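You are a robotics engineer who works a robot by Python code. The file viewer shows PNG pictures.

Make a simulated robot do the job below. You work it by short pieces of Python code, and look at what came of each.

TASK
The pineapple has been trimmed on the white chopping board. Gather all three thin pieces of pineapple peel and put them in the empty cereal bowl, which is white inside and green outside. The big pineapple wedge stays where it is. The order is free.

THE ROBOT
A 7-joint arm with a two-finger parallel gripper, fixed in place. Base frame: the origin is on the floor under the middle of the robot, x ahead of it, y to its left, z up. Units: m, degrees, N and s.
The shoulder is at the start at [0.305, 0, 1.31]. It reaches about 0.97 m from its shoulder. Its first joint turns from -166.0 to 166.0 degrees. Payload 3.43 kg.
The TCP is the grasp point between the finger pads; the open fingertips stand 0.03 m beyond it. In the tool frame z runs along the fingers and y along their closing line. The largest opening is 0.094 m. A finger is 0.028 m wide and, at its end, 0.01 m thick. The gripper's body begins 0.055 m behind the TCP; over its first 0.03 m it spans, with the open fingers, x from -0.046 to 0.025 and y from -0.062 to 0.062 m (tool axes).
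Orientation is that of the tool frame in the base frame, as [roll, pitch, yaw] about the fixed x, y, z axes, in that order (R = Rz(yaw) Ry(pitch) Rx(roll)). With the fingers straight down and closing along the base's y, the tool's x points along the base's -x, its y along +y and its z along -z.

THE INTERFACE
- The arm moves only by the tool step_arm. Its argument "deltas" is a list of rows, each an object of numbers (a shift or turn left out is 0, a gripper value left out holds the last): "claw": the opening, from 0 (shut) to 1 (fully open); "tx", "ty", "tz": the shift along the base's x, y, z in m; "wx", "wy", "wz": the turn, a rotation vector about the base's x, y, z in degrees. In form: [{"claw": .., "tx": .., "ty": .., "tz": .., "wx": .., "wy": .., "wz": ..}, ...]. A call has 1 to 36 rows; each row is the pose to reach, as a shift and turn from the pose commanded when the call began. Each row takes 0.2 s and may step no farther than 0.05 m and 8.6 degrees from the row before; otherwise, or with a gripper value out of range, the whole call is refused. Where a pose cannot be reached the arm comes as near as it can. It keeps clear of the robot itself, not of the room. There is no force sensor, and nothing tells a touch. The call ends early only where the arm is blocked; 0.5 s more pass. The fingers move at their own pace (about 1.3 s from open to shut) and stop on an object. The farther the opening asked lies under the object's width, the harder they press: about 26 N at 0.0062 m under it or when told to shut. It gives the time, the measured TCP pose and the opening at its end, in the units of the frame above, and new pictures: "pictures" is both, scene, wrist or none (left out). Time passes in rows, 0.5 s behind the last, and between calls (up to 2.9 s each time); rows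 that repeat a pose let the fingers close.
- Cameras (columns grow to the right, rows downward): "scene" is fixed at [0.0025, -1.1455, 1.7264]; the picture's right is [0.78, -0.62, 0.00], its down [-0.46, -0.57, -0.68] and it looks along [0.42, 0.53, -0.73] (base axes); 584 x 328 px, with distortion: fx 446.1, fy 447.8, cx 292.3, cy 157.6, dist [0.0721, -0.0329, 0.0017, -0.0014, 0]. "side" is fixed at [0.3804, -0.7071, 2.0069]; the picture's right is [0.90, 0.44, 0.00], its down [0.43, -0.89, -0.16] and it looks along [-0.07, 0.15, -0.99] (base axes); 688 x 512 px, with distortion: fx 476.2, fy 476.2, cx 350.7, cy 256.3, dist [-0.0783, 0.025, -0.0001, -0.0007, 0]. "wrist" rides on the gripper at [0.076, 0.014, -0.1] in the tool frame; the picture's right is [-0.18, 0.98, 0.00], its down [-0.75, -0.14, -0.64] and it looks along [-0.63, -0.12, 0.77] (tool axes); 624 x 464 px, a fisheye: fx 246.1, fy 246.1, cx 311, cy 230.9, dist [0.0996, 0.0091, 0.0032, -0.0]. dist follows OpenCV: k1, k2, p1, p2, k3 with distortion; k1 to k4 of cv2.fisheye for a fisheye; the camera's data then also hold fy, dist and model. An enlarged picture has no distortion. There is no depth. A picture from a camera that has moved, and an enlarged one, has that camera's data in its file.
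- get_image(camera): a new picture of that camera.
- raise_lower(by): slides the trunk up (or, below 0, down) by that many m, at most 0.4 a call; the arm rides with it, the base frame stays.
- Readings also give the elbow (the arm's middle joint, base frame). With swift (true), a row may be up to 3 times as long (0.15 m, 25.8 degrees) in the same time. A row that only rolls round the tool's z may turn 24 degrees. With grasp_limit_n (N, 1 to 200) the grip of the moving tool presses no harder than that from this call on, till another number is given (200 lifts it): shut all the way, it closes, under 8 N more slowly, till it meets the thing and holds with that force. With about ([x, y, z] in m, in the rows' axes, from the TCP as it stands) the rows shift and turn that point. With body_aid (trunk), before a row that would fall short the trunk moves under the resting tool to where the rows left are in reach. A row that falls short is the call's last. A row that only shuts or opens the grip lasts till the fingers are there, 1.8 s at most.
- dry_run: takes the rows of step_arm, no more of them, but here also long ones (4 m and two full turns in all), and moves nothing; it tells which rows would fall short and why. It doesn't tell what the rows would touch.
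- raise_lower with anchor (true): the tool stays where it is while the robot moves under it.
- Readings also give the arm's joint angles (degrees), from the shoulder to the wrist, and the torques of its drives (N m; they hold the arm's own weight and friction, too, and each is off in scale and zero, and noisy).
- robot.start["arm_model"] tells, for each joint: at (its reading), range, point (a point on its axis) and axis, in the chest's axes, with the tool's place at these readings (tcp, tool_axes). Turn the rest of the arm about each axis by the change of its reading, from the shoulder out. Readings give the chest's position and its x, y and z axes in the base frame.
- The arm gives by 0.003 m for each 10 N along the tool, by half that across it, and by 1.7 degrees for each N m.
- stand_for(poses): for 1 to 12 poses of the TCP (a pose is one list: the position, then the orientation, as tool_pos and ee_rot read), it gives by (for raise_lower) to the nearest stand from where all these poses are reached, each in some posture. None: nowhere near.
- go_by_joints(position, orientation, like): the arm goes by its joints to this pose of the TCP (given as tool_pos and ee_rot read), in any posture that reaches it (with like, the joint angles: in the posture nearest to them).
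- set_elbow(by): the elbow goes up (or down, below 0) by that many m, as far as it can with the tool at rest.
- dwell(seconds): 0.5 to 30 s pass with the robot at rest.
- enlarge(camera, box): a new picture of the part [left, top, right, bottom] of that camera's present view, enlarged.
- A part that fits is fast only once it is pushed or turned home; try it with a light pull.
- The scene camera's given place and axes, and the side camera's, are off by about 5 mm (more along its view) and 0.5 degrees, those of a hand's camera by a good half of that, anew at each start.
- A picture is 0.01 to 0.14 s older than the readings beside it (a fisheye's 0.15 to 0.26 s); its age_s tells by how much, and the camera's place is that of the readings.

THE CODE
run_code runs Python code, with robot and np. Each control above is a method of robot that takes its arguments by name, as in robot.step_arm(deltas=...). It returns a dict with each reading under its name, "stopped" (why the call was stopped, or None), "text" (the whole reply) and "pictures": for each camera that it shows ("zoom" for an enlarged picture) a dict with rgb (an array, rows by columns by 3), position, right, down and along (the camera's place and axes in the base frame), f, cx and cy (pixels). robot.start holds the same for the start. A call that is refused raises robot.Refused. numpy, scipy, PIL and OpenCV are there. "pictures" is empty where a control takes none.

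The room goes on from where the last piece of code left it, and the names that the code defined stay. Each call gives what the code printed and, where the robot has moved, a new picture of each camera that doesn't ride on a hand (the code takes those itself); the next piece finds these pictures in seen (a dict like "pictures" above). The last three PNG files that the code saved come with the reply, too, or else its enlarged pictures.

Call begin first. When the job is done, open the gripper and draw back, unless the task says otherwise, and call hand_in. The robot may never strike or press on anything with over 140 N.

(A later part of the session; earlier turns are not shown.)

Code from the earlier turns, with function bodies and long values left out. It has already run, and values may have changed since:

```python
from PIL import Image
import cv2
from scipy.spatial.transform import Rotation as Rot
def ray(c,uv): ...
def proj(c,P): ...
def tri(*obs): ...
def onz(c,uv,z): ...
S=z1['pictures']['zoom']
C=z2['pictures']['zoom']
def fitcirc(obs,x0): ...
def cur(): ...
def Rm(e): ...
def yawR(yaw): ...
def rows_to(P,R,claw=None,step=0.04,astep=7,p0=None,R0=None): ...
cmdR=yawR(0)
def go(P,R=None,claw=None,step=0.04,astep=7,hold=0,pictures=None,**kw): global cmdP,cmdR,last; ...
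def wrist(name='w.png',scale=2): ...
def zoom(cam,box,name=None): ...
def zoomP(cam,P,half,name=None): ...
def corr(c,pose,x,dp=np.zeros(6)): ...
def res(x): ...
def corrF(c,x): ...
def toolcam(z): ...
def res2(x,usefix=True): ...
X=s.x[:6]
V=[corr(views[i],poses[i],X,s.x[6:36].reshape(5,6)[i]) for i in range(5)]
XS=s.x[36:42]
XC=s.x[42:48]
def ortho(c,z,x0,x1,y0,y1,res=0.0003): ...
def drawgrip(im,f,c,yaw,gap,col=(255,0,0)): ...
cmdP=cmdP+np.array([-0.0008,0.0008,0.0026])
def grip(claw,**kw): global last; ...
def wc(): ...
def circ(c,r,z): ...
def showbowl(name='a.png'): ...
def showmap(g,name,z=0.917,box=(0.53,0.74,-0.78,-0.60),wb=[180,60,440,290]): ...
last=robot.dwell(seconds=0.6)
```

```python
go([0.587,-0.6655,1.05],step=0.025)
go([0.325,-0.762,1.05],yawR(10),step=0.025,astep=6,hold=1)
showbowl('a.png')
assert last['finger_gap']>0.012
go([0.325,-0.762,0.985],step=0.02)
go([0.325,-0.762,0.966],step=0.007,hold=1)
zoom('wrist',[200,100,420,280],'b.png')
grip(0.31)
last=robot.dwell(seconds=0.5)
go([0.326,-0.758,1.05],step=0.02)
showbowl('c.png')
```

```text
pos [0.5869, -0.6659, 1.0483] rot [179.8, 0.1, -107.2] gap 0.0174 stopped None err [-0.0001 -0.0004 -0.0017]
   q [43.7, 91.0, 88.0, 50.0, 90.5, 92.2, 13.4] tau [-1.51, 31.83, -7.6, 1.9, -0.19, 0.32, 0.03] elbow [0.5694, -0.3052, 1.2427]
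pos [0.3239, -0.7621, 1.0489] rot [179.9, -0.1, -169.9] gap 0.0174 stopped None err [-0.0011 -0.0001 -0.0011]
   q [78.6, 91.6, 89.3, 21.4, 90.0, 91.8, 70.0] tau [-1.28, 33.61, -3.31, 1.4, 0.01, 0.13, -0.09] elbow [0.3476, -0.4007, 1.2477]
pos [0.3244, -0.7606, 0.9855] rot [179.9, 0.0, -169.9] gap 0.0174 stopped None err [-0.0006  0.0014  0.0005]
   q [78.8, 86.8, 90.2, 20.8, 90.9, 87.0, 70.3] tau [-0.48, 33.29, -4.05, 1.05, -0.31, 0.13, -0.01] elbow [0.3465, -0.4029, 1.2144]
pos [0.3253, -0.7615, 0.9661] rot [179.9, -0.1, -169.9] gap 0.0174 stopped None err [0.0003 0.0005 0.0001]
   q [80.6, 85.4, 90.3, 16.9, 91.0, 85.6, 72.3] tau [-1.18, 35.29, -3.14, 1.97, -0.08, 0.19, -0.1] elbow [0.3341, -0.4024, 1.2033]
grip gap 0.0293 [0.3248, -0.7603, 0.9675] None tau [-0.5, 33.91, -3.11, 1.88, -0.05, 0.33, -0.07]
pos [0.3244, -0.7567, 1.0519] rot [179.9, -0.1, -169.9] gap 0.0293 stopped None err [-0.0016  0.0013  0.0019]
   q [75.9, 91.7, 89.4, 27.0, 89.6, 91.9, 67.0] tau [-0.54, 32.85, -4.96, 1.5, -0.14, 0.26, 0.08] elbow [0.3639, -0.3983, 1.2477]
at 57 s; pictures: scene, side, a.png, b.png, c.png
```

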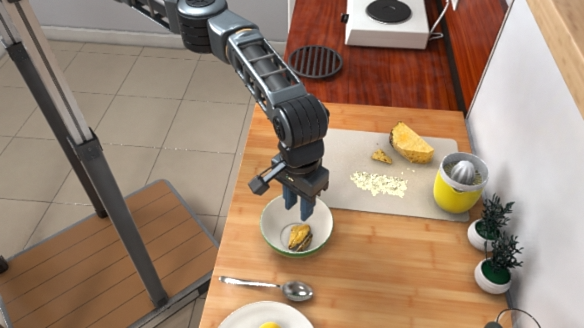

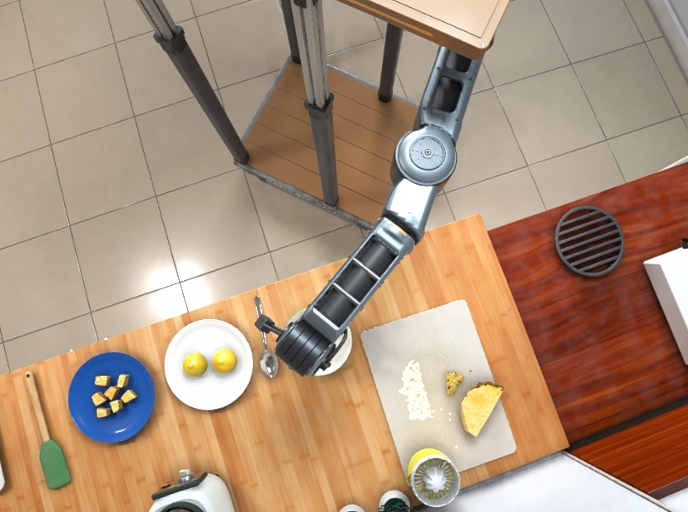

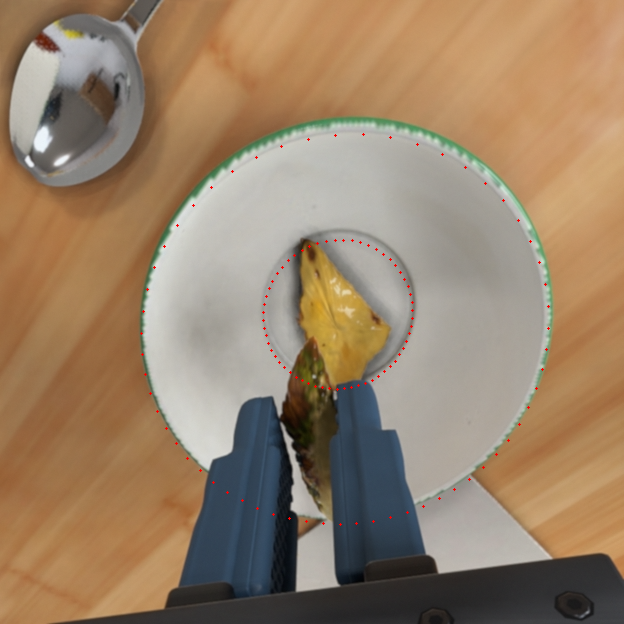

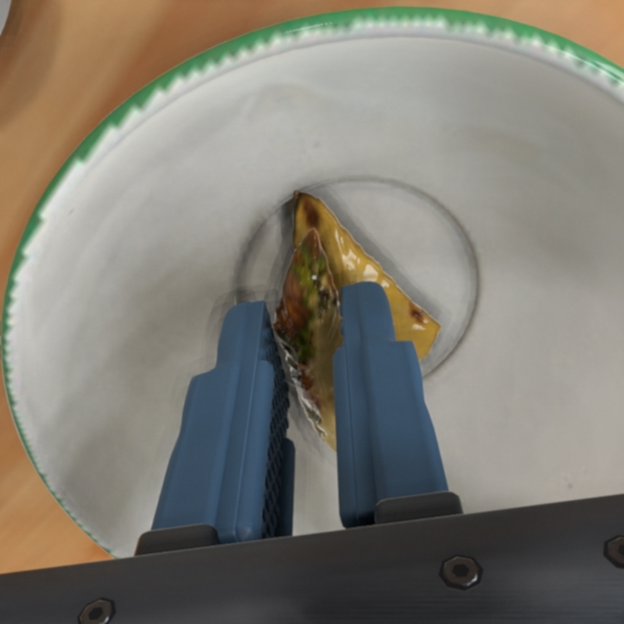

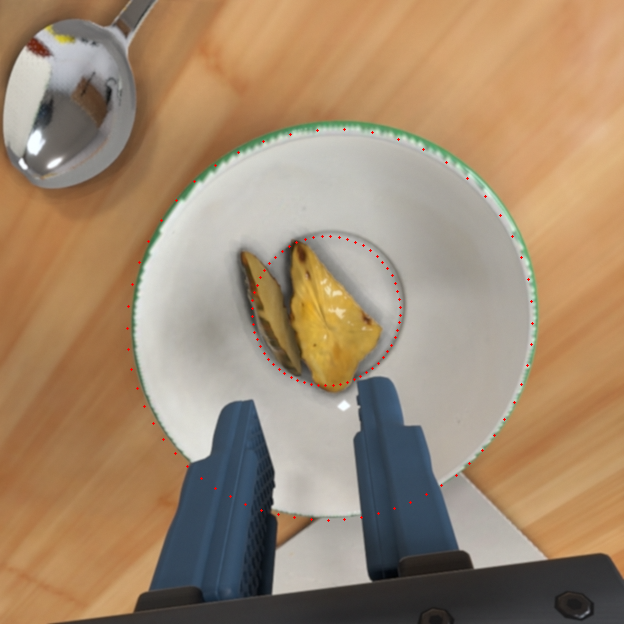

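```python
def leanR(yaw,lean): # fingers point outwards (along -tool x) by lean degrees
    return yawR(yaw)*Rot.from_euler('y',-lean,degrees=True)
RC=leanR(-58,6);print(RC.apply([0,0,1]))
last=robot.raise_lower(by=-0.04,anchor=True);print(last['tool_pos'],last['stopped'])
print(robot.dry_run(deltas=rows_to([0.636,-0.69,1.04],RC,p0=cmdP,R0=cmdR))['text'])
print(robot.dry_run(deltas=rows_to([0.636,-0.69,0.944],RC,p0=cmdP,R0=cmdR))['text'])
go([0.48,-0.69,1.06],yawR(-20),claw=0.56)
go([0.636,-0.688,1.04],RC,step=0.03,hold=2)
Z6=zoom('wrist',[230,80,450,280],'a.png');pose6=(last['tool_pos'],last['ee_rot']);V6=corr(Z6,pose6,X)
```

```text
[ 0.0554 -0.0886 -0.9945]
[0.3243, -0.7572, 1.0524] None
every row is in reach
every row is in reach
pos [0.477, -0.6886, 1.0625] rot [180.0, -0.3, 160.1] gap 0.0524 stopped None err [-0.003   0.0014  0.0025]
   q [50.3, 88.9, 80.6, 55.4, 96.0, 97.1, 94.6] tau [-0.31, 31.45, -8.06, 2.38, -0.19, 0.48, 0.0] elbow [0.5321, -0.3343, 1.2287]
pos [0.6323, -0.687, 1.0412] rot [179.8, 5.8, 122.0] gap 0.0524 stopped None err [-0.0037  0.001   0.0012]
   q [45.7, 89.2, 84.0, 41.1, 98.2, 88.2, 151.4] tau [-2.05, 33.15, -6.05, 2.46, 0.07, 0.19, -0.11] elbow [0.5558, -0.3174, 1.2297]
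at 63 s; pictures: scene, side, a.png
```

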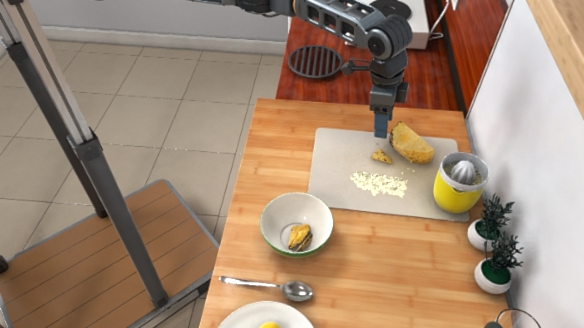

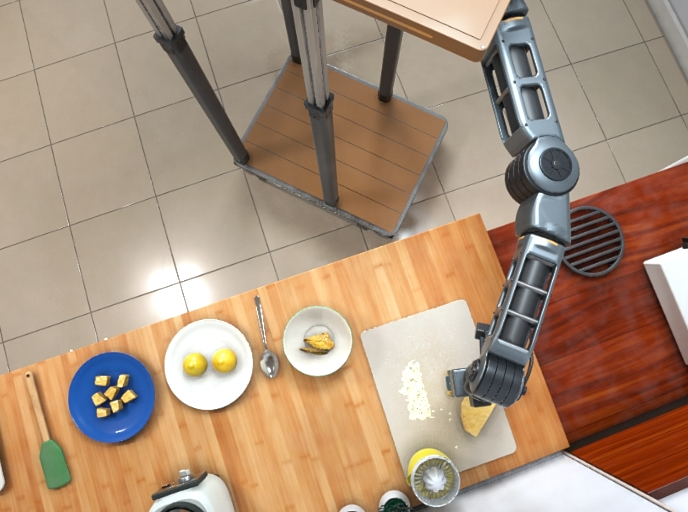

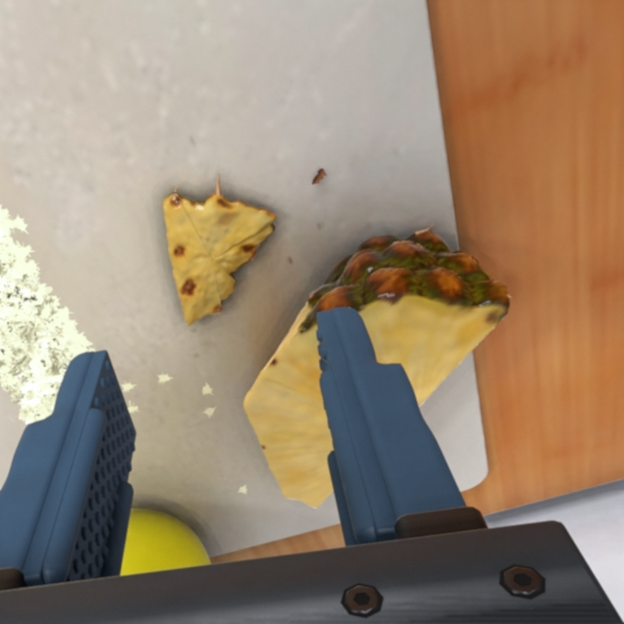

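```python
from matplotlib.path import Path
```

```text
Traceback (most recent call last):
  File "code23", line 2, in <module>
    from matplotlib.path import Path
ModuleNotFoundError: No module named 'matplotlib'
at 63 s; pictures: none, as the robot has not moved
```

```python
sil=[(V6,[(244,403),(275,352),(310,295),(345,258),(372,236),(405,236),(427,227),(450,250),(480,262),(510,292),(506,316),(420,405),(330,500),(312,508),(283,494),(263,450)]),
(corrF(S,XS),[(399,320),(414,291),(428,273),(447,258),(478,255),(518,271),(519,279),(442,412),(410,391),(398,350)]),
(corrF(C,XC),[(372,35),(382,39),(487,128),(476,166),(458,176),(412,172),(378,147),(345,114),(338,95),(346,66)]),
(V[2],[(-200,300),(0,351),(24,359),(60,410),(112,480),(129,515),(122,548),(62,602),(-200,700)]),
(V[3],[(466,590),(480,565),(510,530),(548,490),(570,475),(610,471),(800,480),(800,900),(466,900)])]
xs=np.arange(0.64,0.76,0.001);ys=np.arange(-0.80,-0.64,0.001);zs=np.arange(0.912,0.985,0.002)
XX,YY,ZZ=np.meshgrid(xs,ys,zs,indexing='ij');PP=np.stack([XX.ravel(),YY.ravel(),ZZ.ravel()],1);ok=np.ones(len(PP),bool)
for c,poly in sil:
    m=np.zeros((2000,2000),'u1');cv2.fillPoly(m,[np.array(poly)+500],1)
    Q=PP-np.array(c['position']);d=Q@c['along'];u=(Q@c['right'])/d*c['f']+c['cx'];v=(Q@c['down'])/d*c['f']+c['cy']
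    ok&=m[np.clip(v+500,0,1999).astype(int),np.clip(u+500,0,1999).astype(int)]>0
HW=PP[ok];print(HW.min(0),HW.max(0))
for y in np.arange(-0.66,-0.74,-0.01):
    h=HW[np.abs(HW[:,1]-y)<0.0006]
    print(round(y,3),[(round(float(z),3),round(float(h[np.abs(h[:,2]-z)<.001,0].min()),3)) for z in (0.914,0.93,0.944,0.956) if (np.abs(h[:,2]-z)<.001).any()])
def clear(c,R,gap):
    Q=R.inv().apply(HW-np.array(c))
    out=[]
    for lo,hi in(([-.014,gap/2,0.005],[.014,gap/2+.011,.03]),([-.015,gap/2,-.055],[.015,gap/2+.017,.008]),([-.046,-.062,-.1],[.025,.062,-.055])):
        out.append(np.linalg.norm(np.maximum(0,np.maximum(np.array(lo)-Q,Q-np.array(hi))),axis=1).min())
    return np.array(out)
im,f=ortho(V6,0.917,0.58,0.74,-0.76,-0.64,res=0.0002)
for cc,yaw,gap,col in(((0.637,-0.691),-58,0.05,(255,0,0)),((0.636,-0.692),-50,0.052,(0,150,0))):
    R=leanR(yaw,6);T=np.array([cc[0],cc[1],0.914])-R.apply([0,0,.03]);print(yaw,T,clear(T,R,gap));drawgrip(im,f,cc,yaw,gap,col)
for p in HW[::7]:cv2.circle(im,f(p),0,(255,0,255),-1)
Image.fromarray(im).save('a.png')
```

```text
[ 0.657 -0.785  0.912] [ 0.749 -0.662  0.984]
-0.66 []
-0.67 [(0.914, 0.701), (0.93, 0.696), (0.944, 0.696), (0.956, 0.71)]
-0.68 [(0.914, 0.691), (0.93, 0.684), (0.944, 0.681), (0.956, 0.681)]
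-0.69 [(0.914, 0.688), (0.93, 0.679), (0.944, 0.675), (0.956, 0.672)]
-0.7 [(0.914, 0.686), (0.93, 0.677), (0.944, 0.671), (0.956, 0.668)]
-0.71 [(0.914, 0.684), (0.93, 0.676), (0.944, 0.671), (0.956, 0.666)]
-0.72 [(0.914, 0.683), (0.93, 0.676), (0.944, 0.67), (0.956, 0.665)]
-0.73 [(0.914, 0.682), (0.93, 0.676), (0.944, 0.67), (0.956, 0.665)]
-58 [ 0.6353 -0.6883  0.9438] [0.0054 0.0018 0.017 ]
-50 [ 0.634  -0.6896  0.9438] [0.0095 0.0072 0.0173]
at 63 s; pictures: a.png
```

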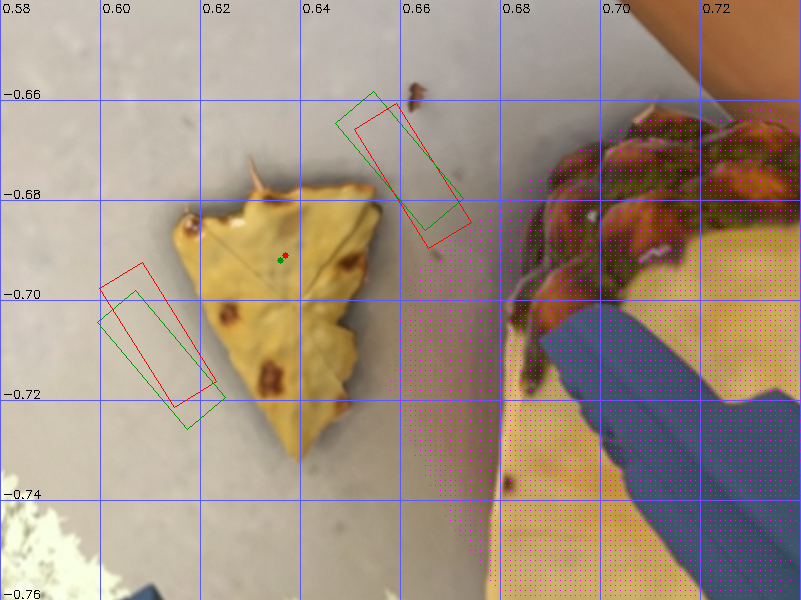

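```python
RC=leanR(-52,3);TC=np.array([0.6365,-0.6905,0.914])-RC.apply([0,0,.03]);print(TC,clear(TC,RC,0.052))
print(robot.dry_run(deltas=rows_to(TC,RC,p0=cmdP,R0=cmdR))['text'])
cmdP=cmdP+np.array([-0.0018,0.001,0.001])
go([TC[0],TC[1],1.02],RC,step=0.02,hold=1)
go([TC[0],TC[1],0.995],step=0.012,hold=2)
def check(name):
    z=zoom('wrist',[220,110,420,280]);c=corr(z,(last['tool_pos'],last['ee_rot']),X);im=z['rgb'].copy()
    p=np.array(last['tool_pos']);R=Rm(last['ee_rot']);g=last['finger_gap']
    for sg in(-1,1):
        Q=p+R.apply([[a,sg*b,.03] for a,b in[(-.014,g/2),(.014,g/2),(.014,g/2+.01),(-.014,g/2+.01)]])
        cv2.polylines(im,[proj(c,Q).astype(np.int32)],True,(0,255,0),1)
        Q[:,2]=0.917;cv2.polylines(im,[proj(c,Q).astype(np.int32)],True,(255,0,0),1)
    Image.fromarray(im).save(name)
check('a.png');zoom('scene',[345,105,435,175],'b.png')
```

```text
[ 0.6355 -0.6893  0.944 ] [0.0077 0.0052 0.0161]
every row is in reach
pos [0.6353, -0.6906, 1.0197] rot [179.6, 2.8, 128.0] gap 0.0524 stopped None err [-0.0002 -0.0013 -0.0003]
   q [50.2, 88.2, 84.3, 31.5, 97.6, 88.9, 150.5] tau [-0.91, 32.76, -5.18, 2.35, 0.04, 0.34, -0.02] elbow [0.5323, -0.3334, 1.2232]
pos [0.6332, -0.691, 0.9958] rot [179.6, 2.8, 128.0] gap 0.0524 stopped None err [-0.0023 -0.0017  0.0008]
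   q [50.4, 86.5, 84.9, 30.9, 98.0, 87.1, 150.7] tau [-0.7, 33.58, -5.03, 2.4, -0.06, 0.22, -0.04] elbow [0.5317, -0.3354, 1.2073]
at 65 s; pictures: scene, side, a.png, b.png
```

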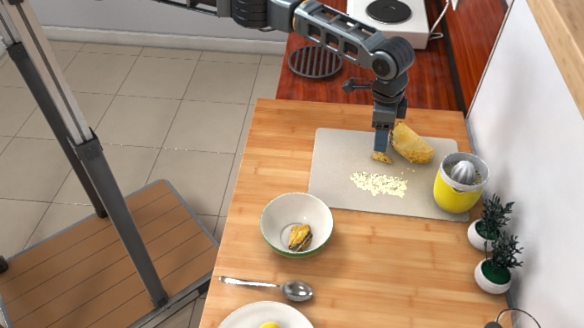

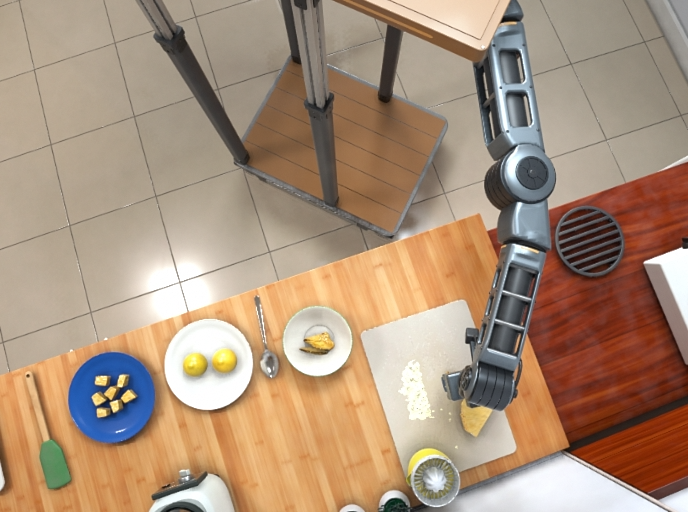

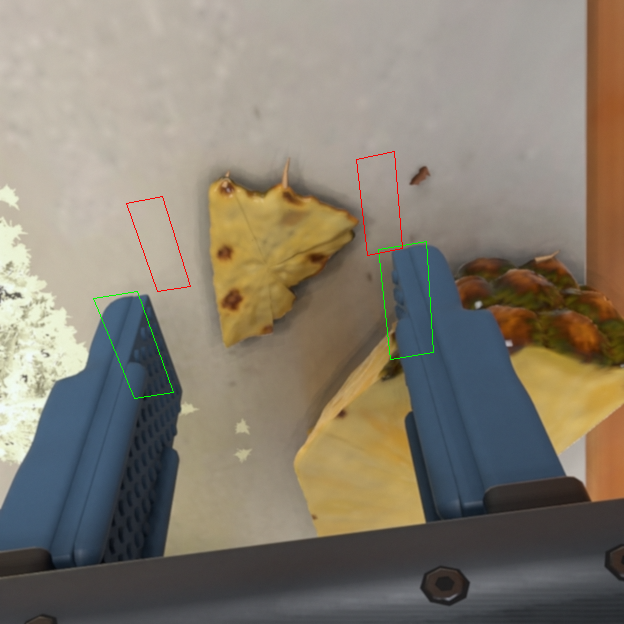

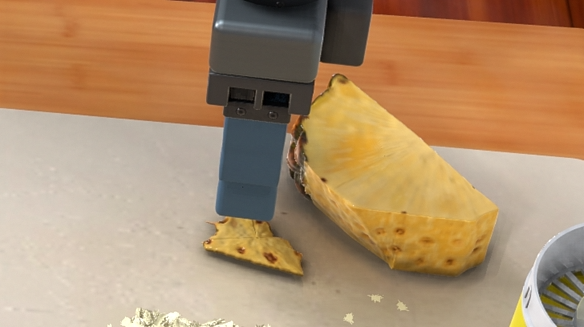

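```python
go([TC[0],TC[1],0.975],step=0.01)
go([TC[0],TC[1],0.958],step=0.008,hold=2)
check('a.png');zoom('scene',[345,105,435,175],'b.png')
```

```text
pos [0.6363, -0.6903, 0.9766] rot [179.6, 2.8, 128.1] gap 0.0524 stopped None err [ 0.0008 -0.001   0.0016]
   q [51.1, 85.1, 85.3, 29.1, 98.3, 85.6, 151.8] tau [-0.02, 33.32, -5.13, 2.01, -0.22, 0.21, 0.04] elbow [0.5266, -0.3365, 1.1984]
pos [0.6342, -0.6908, 0.9597] rot [179.5, 3.0, 128.0] gap 0.0524 stopped None err [-0.0013 -0.0015  0.0017]
   q [51.6, 83.9, 85.6, 28.1, 98.5, 84.2, 152.2] tau [-1.12, 33.23, -4.9, 3.04, -0.17, 0.25, -0.06] elbow [0.5243, -0.3408, 1.1905]
at 67 s; pictures: scene, side, a.png, b.png
```

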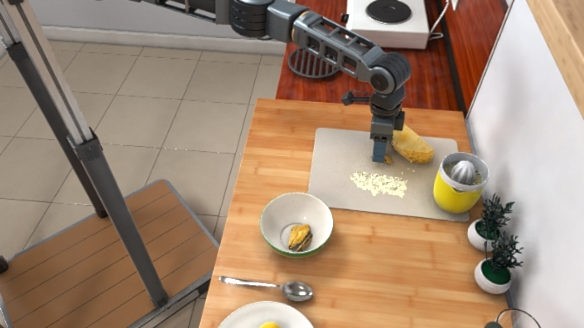

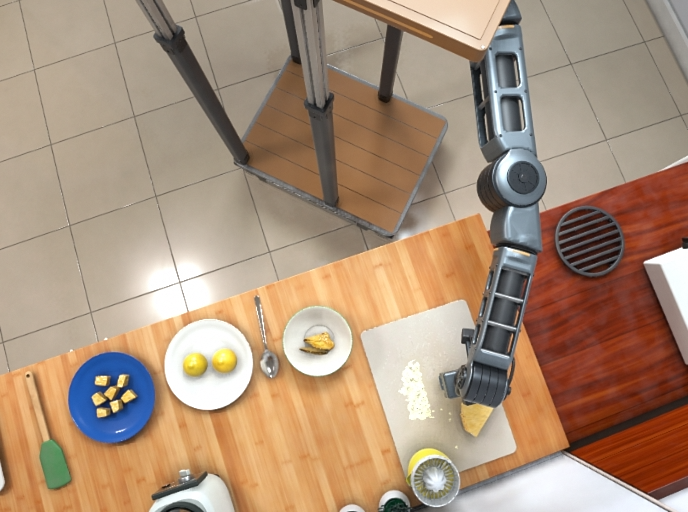

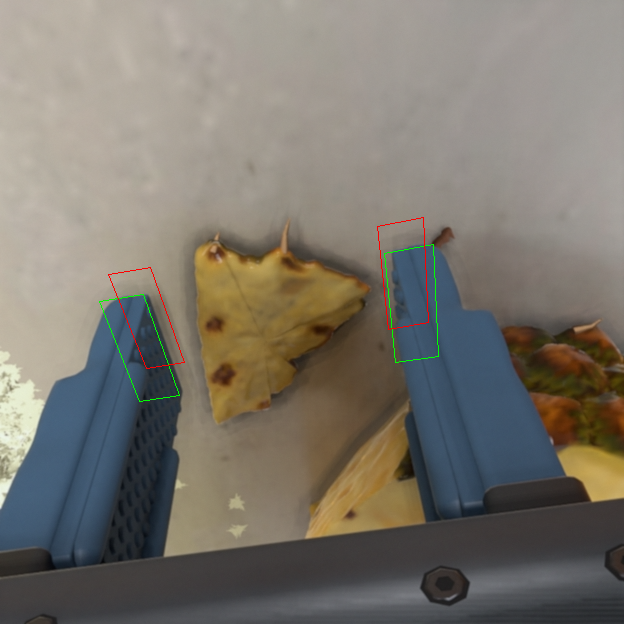

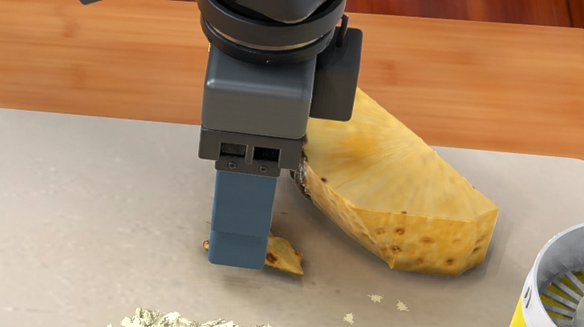

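```python
for z in (0.949,0.9455,0.9432):
    go([TC[0],TC[1],z],step=0.005,hold=1)
check('a.png');zoom('scene',[345,105,435,175],'b.png')
```

```text
pos [0.6357, -0.689, 0.9509] rot [179.6, 2.9, 128.1] gap 0.0524 stopped None err [0.0002 0.0003 0.0019]
   q [51.6, 83.3, 85.8, 27.9, 98.6, 83.6, 152.3] tau [-0.72, 32.87, -3.99, 3.28, -0.08, 0.11, -0.06] elbow [0.5253, -0.3399, 1.1887]
pos [0.6356, -0.6898, 0.9474] rot [179.7, 2.9, 128.0] gap 0.0524 stopped None err [ 0.0001 -0.0005  0.0019]
   q [52.2, 83.1, 85.8, 26.7, 98.6, 83.2, 152.9] tau [-1.08, 33.9, -4.99, 2.06, -0.16, 0.21, -0.06] elbow [0.5195, -0.3385, 1.1872]
pos [0.6348, -0.69, 0.9444] rot [179.7, 2.9, 128.0] gap 0.0525 stopped None err [-0.0007 -0.0007  0.0012]
   q [52.1, 82.9, 85.9, 26.7, 98.6, 83.0, 152.9] tau [-0.21, 32.62, -3.98, 2.31, -0.28, 0.12, 0.01] elbow [0.5196, -0.3409, 1.1836]
at 70 s; pictures: scene, side, a.png, b.png
```

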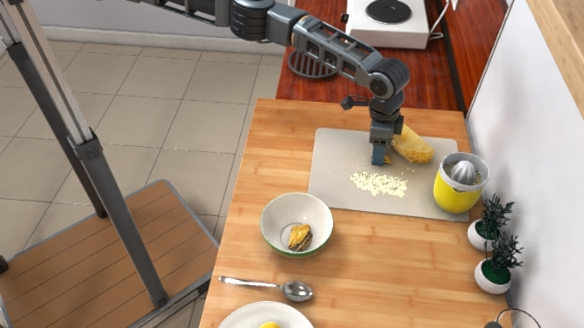

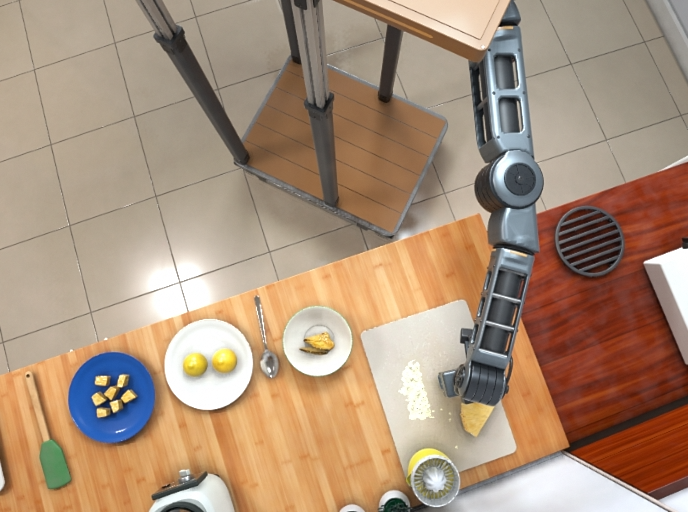

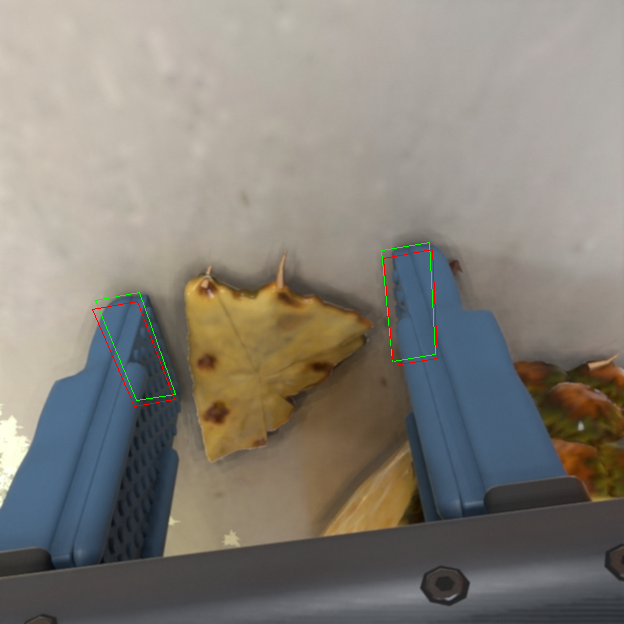

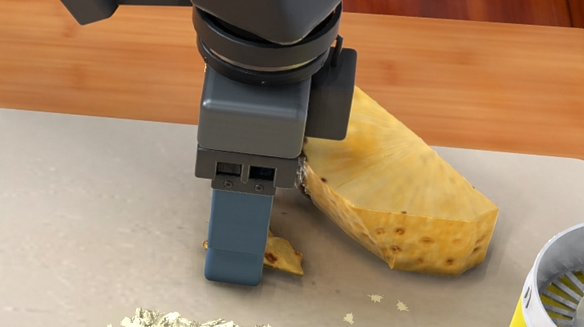

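```python
go([TC[0],TC[1],0.9422],hold=1)
grip(0.0,grasp_limit_n=9)
last=robot.dwell(seconds=0.6);print(last['finger_gap'])
zoom('wrist',[220,120,400,270],'a.png')
go([TC[0]-0.004,TC[1]+0.002,0.975],step=0.008,hold=1)
zoom('wrist',[220,120,400,270],'b.png');zoom('scene',[345,105,435,175],'c.png')
```

```text
pos [0.6349, -0.6899, 0.9443] rot [179.8, 2.9, 128.0] gap 0.0525 stopped None err [-0.0006 -0.0006  0.0021]
   q [52.2, 82.9, 85.8, 26.7, 98.6, 83.0, 153.0] tau [-1.78, 31.07, -3.87, 2.06, 0.15, 0.07, 0.02] elbow [0.5203, -0.3389, 1.1845]
grip gap 0.0412 [0.6352, -0.6893, 0.9448] None tau [-0.58, 29.28, -3.88, 1.59, -0.12, 0.62, 0.1]
0.0412
pos [0.6334, -0.6876, 0.9756] rot [-179.9, 2.6, 128.3] gap 0.0412 stopped None err [ 0.0019 -0.0003  0.0006]
   q [49.7, 85.0, 85.6, 32.0, 97.9, 85.7, 150.0] tau [0.11, 33.58, -5.44, 2.3, -0.26, 0.27, 0.05] elbow [0.5336, -0.3321, 1.1992]
at 74 s; pictures: scene, side, a.png, b.png, c.png
```

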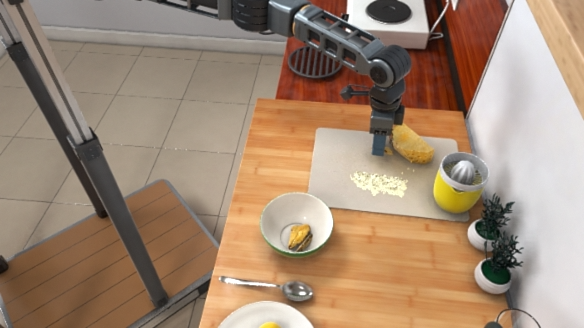

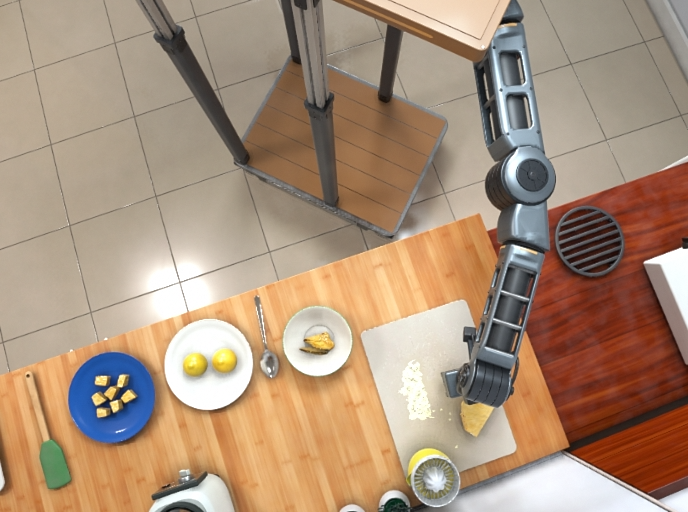

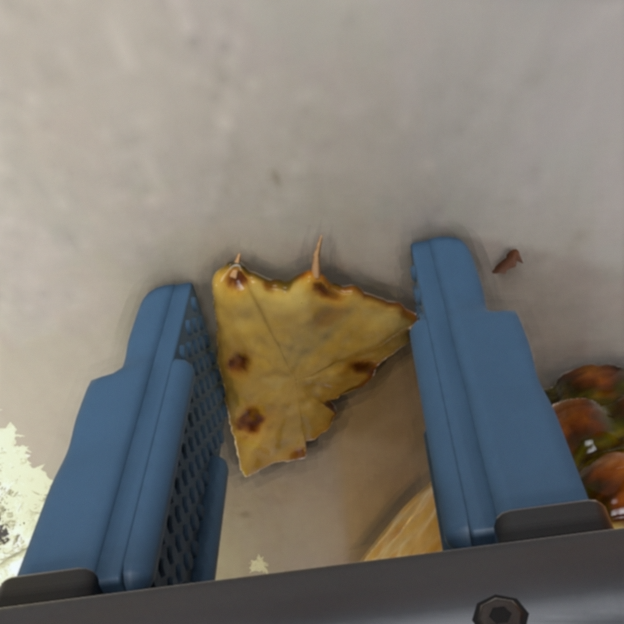

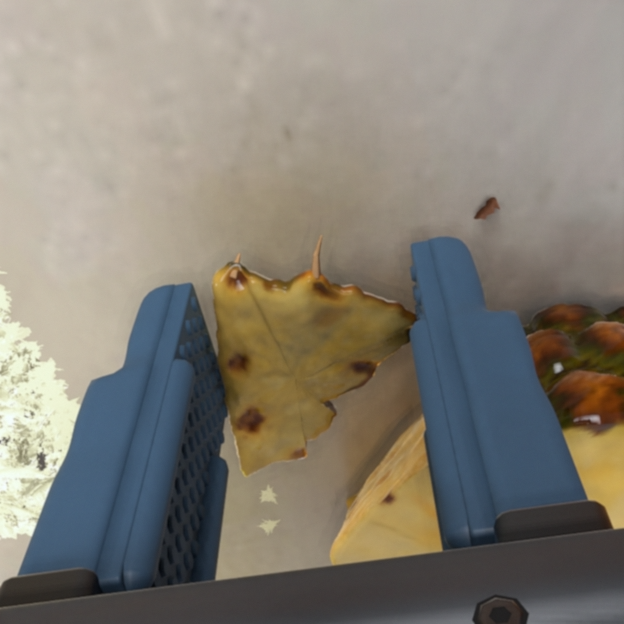

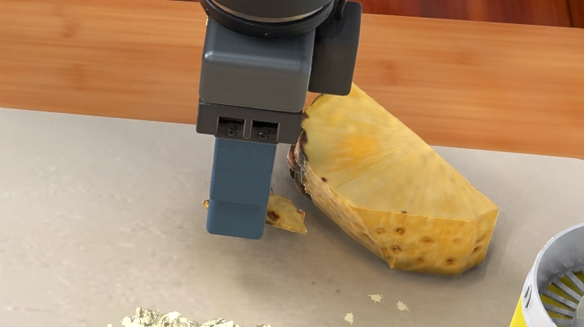

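```python
go([0.62,-0.685,1.045],step=0.018)
print('gap',last['finger_gap']);assert last['finger_gap']>0.035
go([0.319,-0.746,1.045],yawR(-10),step=0.02,astep=4,hold=1)
showbowl('a.png')
assert last['finger_gap']>0.035
go([0.319,-0.746,0.99],step=0.015)
go([0.319,-0.746,0.969],step=0.007,hold=1)
zoom('wrist',[200,100,420,280],'b.png');zoom('scene',[245,170,355,265],'c.png')
```

```text
pos [0.6211, -0.6836, 1.0492] rot [-179.9, 2.6, 128.3] gap 0.0412 stopped None err [0.0011 0.0014 0.0042]
   q [47.7, 90.6, 83.8, 38.1, 96.1, 91.9, 146.1] tau [-0.27, 32.55, -5.99, 1.8, -0.13, 0.12, 0.03] elbow [0.549, -0.3221, 1.2345]
gap 0.0412
pos [0.3179, -0.7433, 1.0466] rot [179.6, 0.1, 170.0] gap 0.0408 stopped None err [-0.0011  0.0027  0.0016]
   q [71.2, 90.6, 84.6, 38.6, 94.1, 94.1, 80.4] tau [-1.08, 32.94, -6.45, 2.59, -0.12, 0.25, 0.12] elbow [0.3984, -0.3937, 1.232]
pos [0.3184, -0.7457, 0.9917] rot [179.7, 0.1, 169.7] gap 0.0408 stopped None err [-0.0006  0.0003  0.0017]
   q [71.6, 86.8, 86.1, 37.3, 95.2, 90.0, 81.4] tau [-0.61, 32.56, -6.34, 2.33, 0.03, 0.21, -0.19] elbow [0.3924, -0.3922, 1.2027]
pos [0.3195, -0.7477, 0.9696] rot [179.7, 0.1, 169.7] gap 0.0408 stopped None err [ 0.0005 -0.0017  0.0006]
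   q [72.6, 85.2, 86.6, 34.9, 95.7, 88.3, 82.7] tau [0.02, 33.29, -5.6, 1.96, -0.08, 0.18, -0.02] elbow [0.3904, -0.3952, 1.1909]
at 81 s; pictures: scene, side, a.png, b.png, c.png
```

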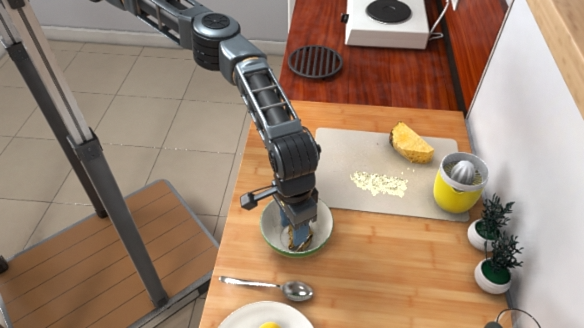

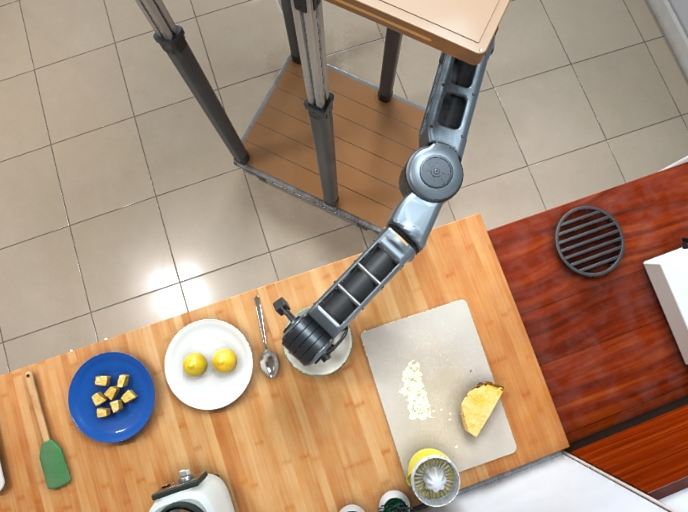

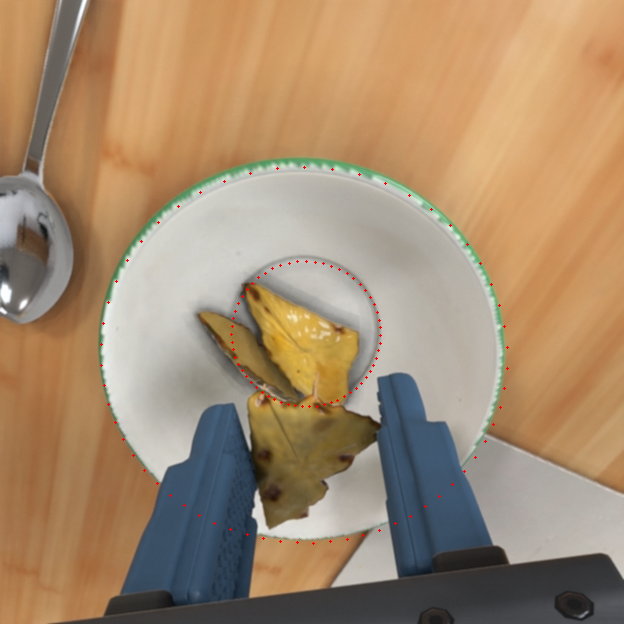

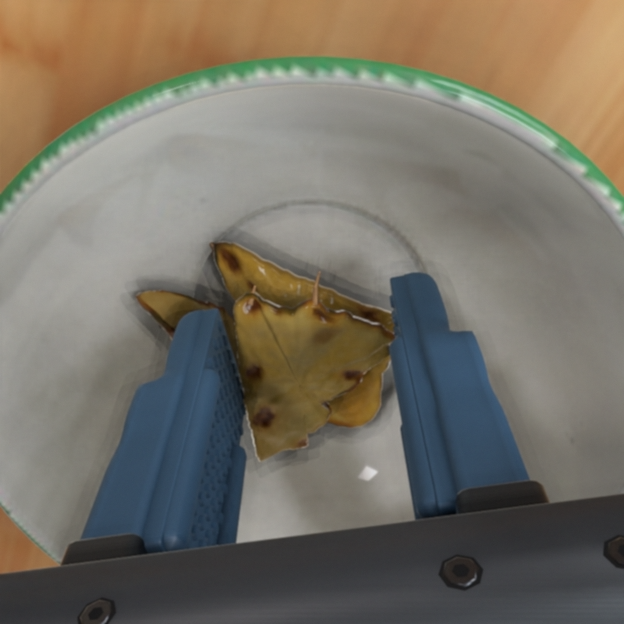

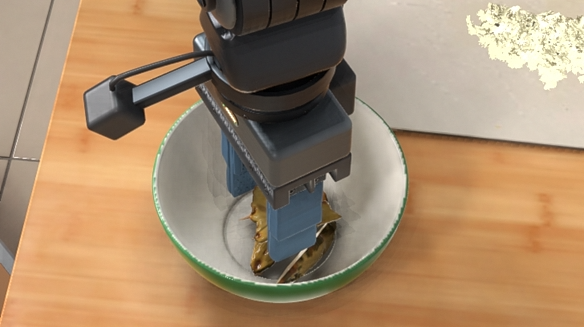

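```python
grip(0.56)
last=robot.dwell(seconds=0.7)
go([0.321,-0.747,1.05],step=0.018)
showbowl('a.png')
go([0.33,-0.72,1.13],claw=1.0,step=0.03)
go([0.42,-0.55,1.18],yawR(0),step=0.035,hold=2)
last=robot.dwell(seconds=2)
zoom('side',[270,280,530,475],'b.png');zoom('scene',[245,110,495,265],'c.png')
```

```text
grip gap 0.0527 [0.3188, -0.7473, 0.9702] None tau [-0.79, 32.78, -5.29, 1.63, -0.11, 0.32, -0.05]
pos [0.3212, -0.7497, 1.0496] rot [179.6, 0.2, 170.3] gap 0.0527 stopped None err [ 0.0002 -0.0027 -0.0004]
   q [72.8, 91.3, 85.2, 34.3, 93.3, 94.1, 82.7] tau [0.12, 33.06, -5.73, 2.23, -0.14, 0.36, 0.01] elbow [0.3864, -0.3961, 1.237]
pos [0.3315, -0.7204, 1.131] rot [179.8, -0.1, 170.2] gap 0.0941 stopped None err [ 0.0015 -0.0004  0.001 ]
   q [65.8, 94.0, 78.1, 47.9, 95.0, 101.7, 76.0] tau [-0.55, 31.68, -6.29, 2.73, -0.14, 0.31, -0.01] elbow [0.4324, -0.3823, 1.2704]
pos [0.4212, -0.5482, 1.1825] rot [179.9, -0.2, -179.8] gap 0.0941 stopped None err [0.0012 0.0018 0.0025]
   q [33.6, 101.7, 80.0, 93.3, 77.5, 99.1, 50.8] tau [0.18, 24.78, -9.36, -0.31, -0.26, 0.23, 0.08] elbow [0.6105, -0.2492, 1.3214]
at 89 s; pictures: scene, side, a.png, b.png, c.png
```

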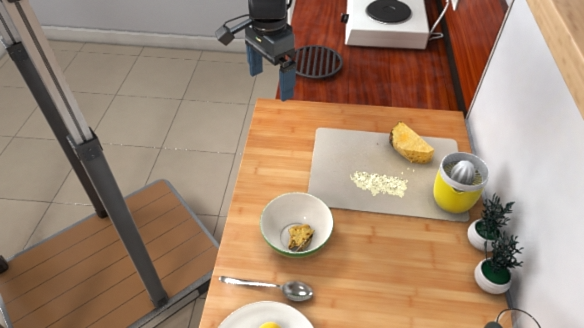

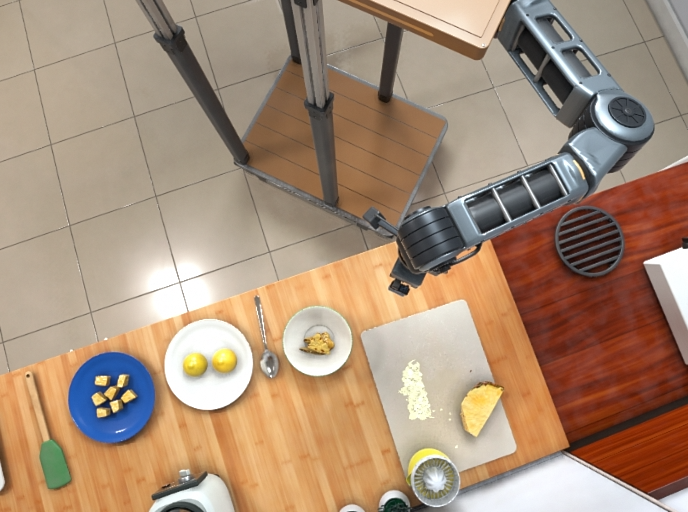

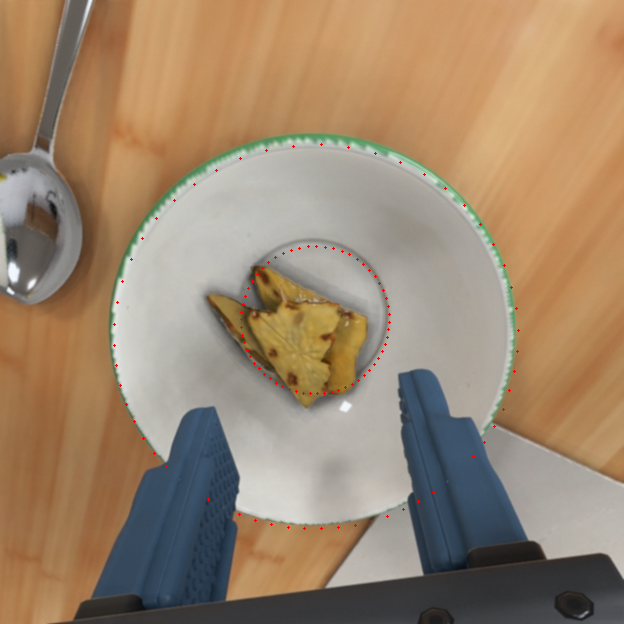

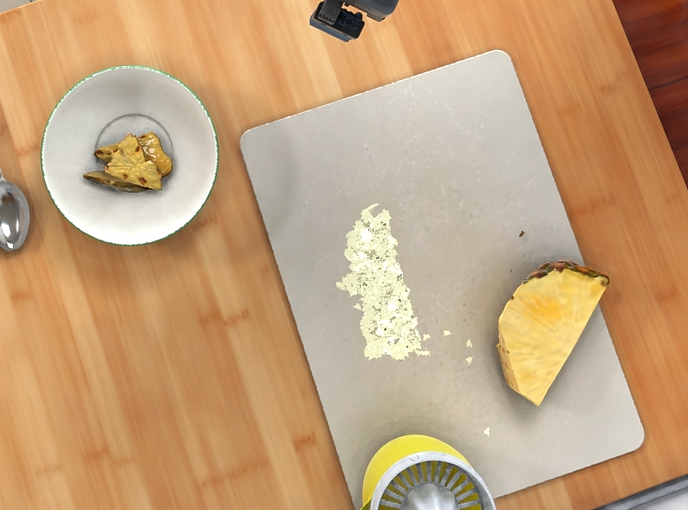

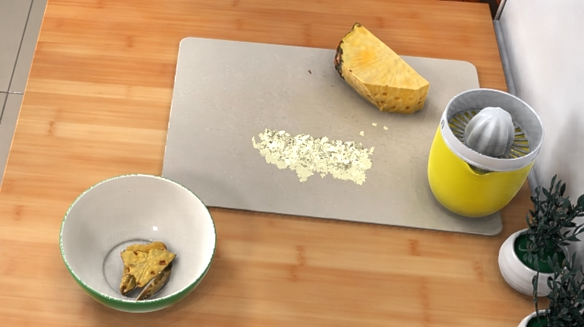

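Request:
hand_in()

```text
Handed in.
```

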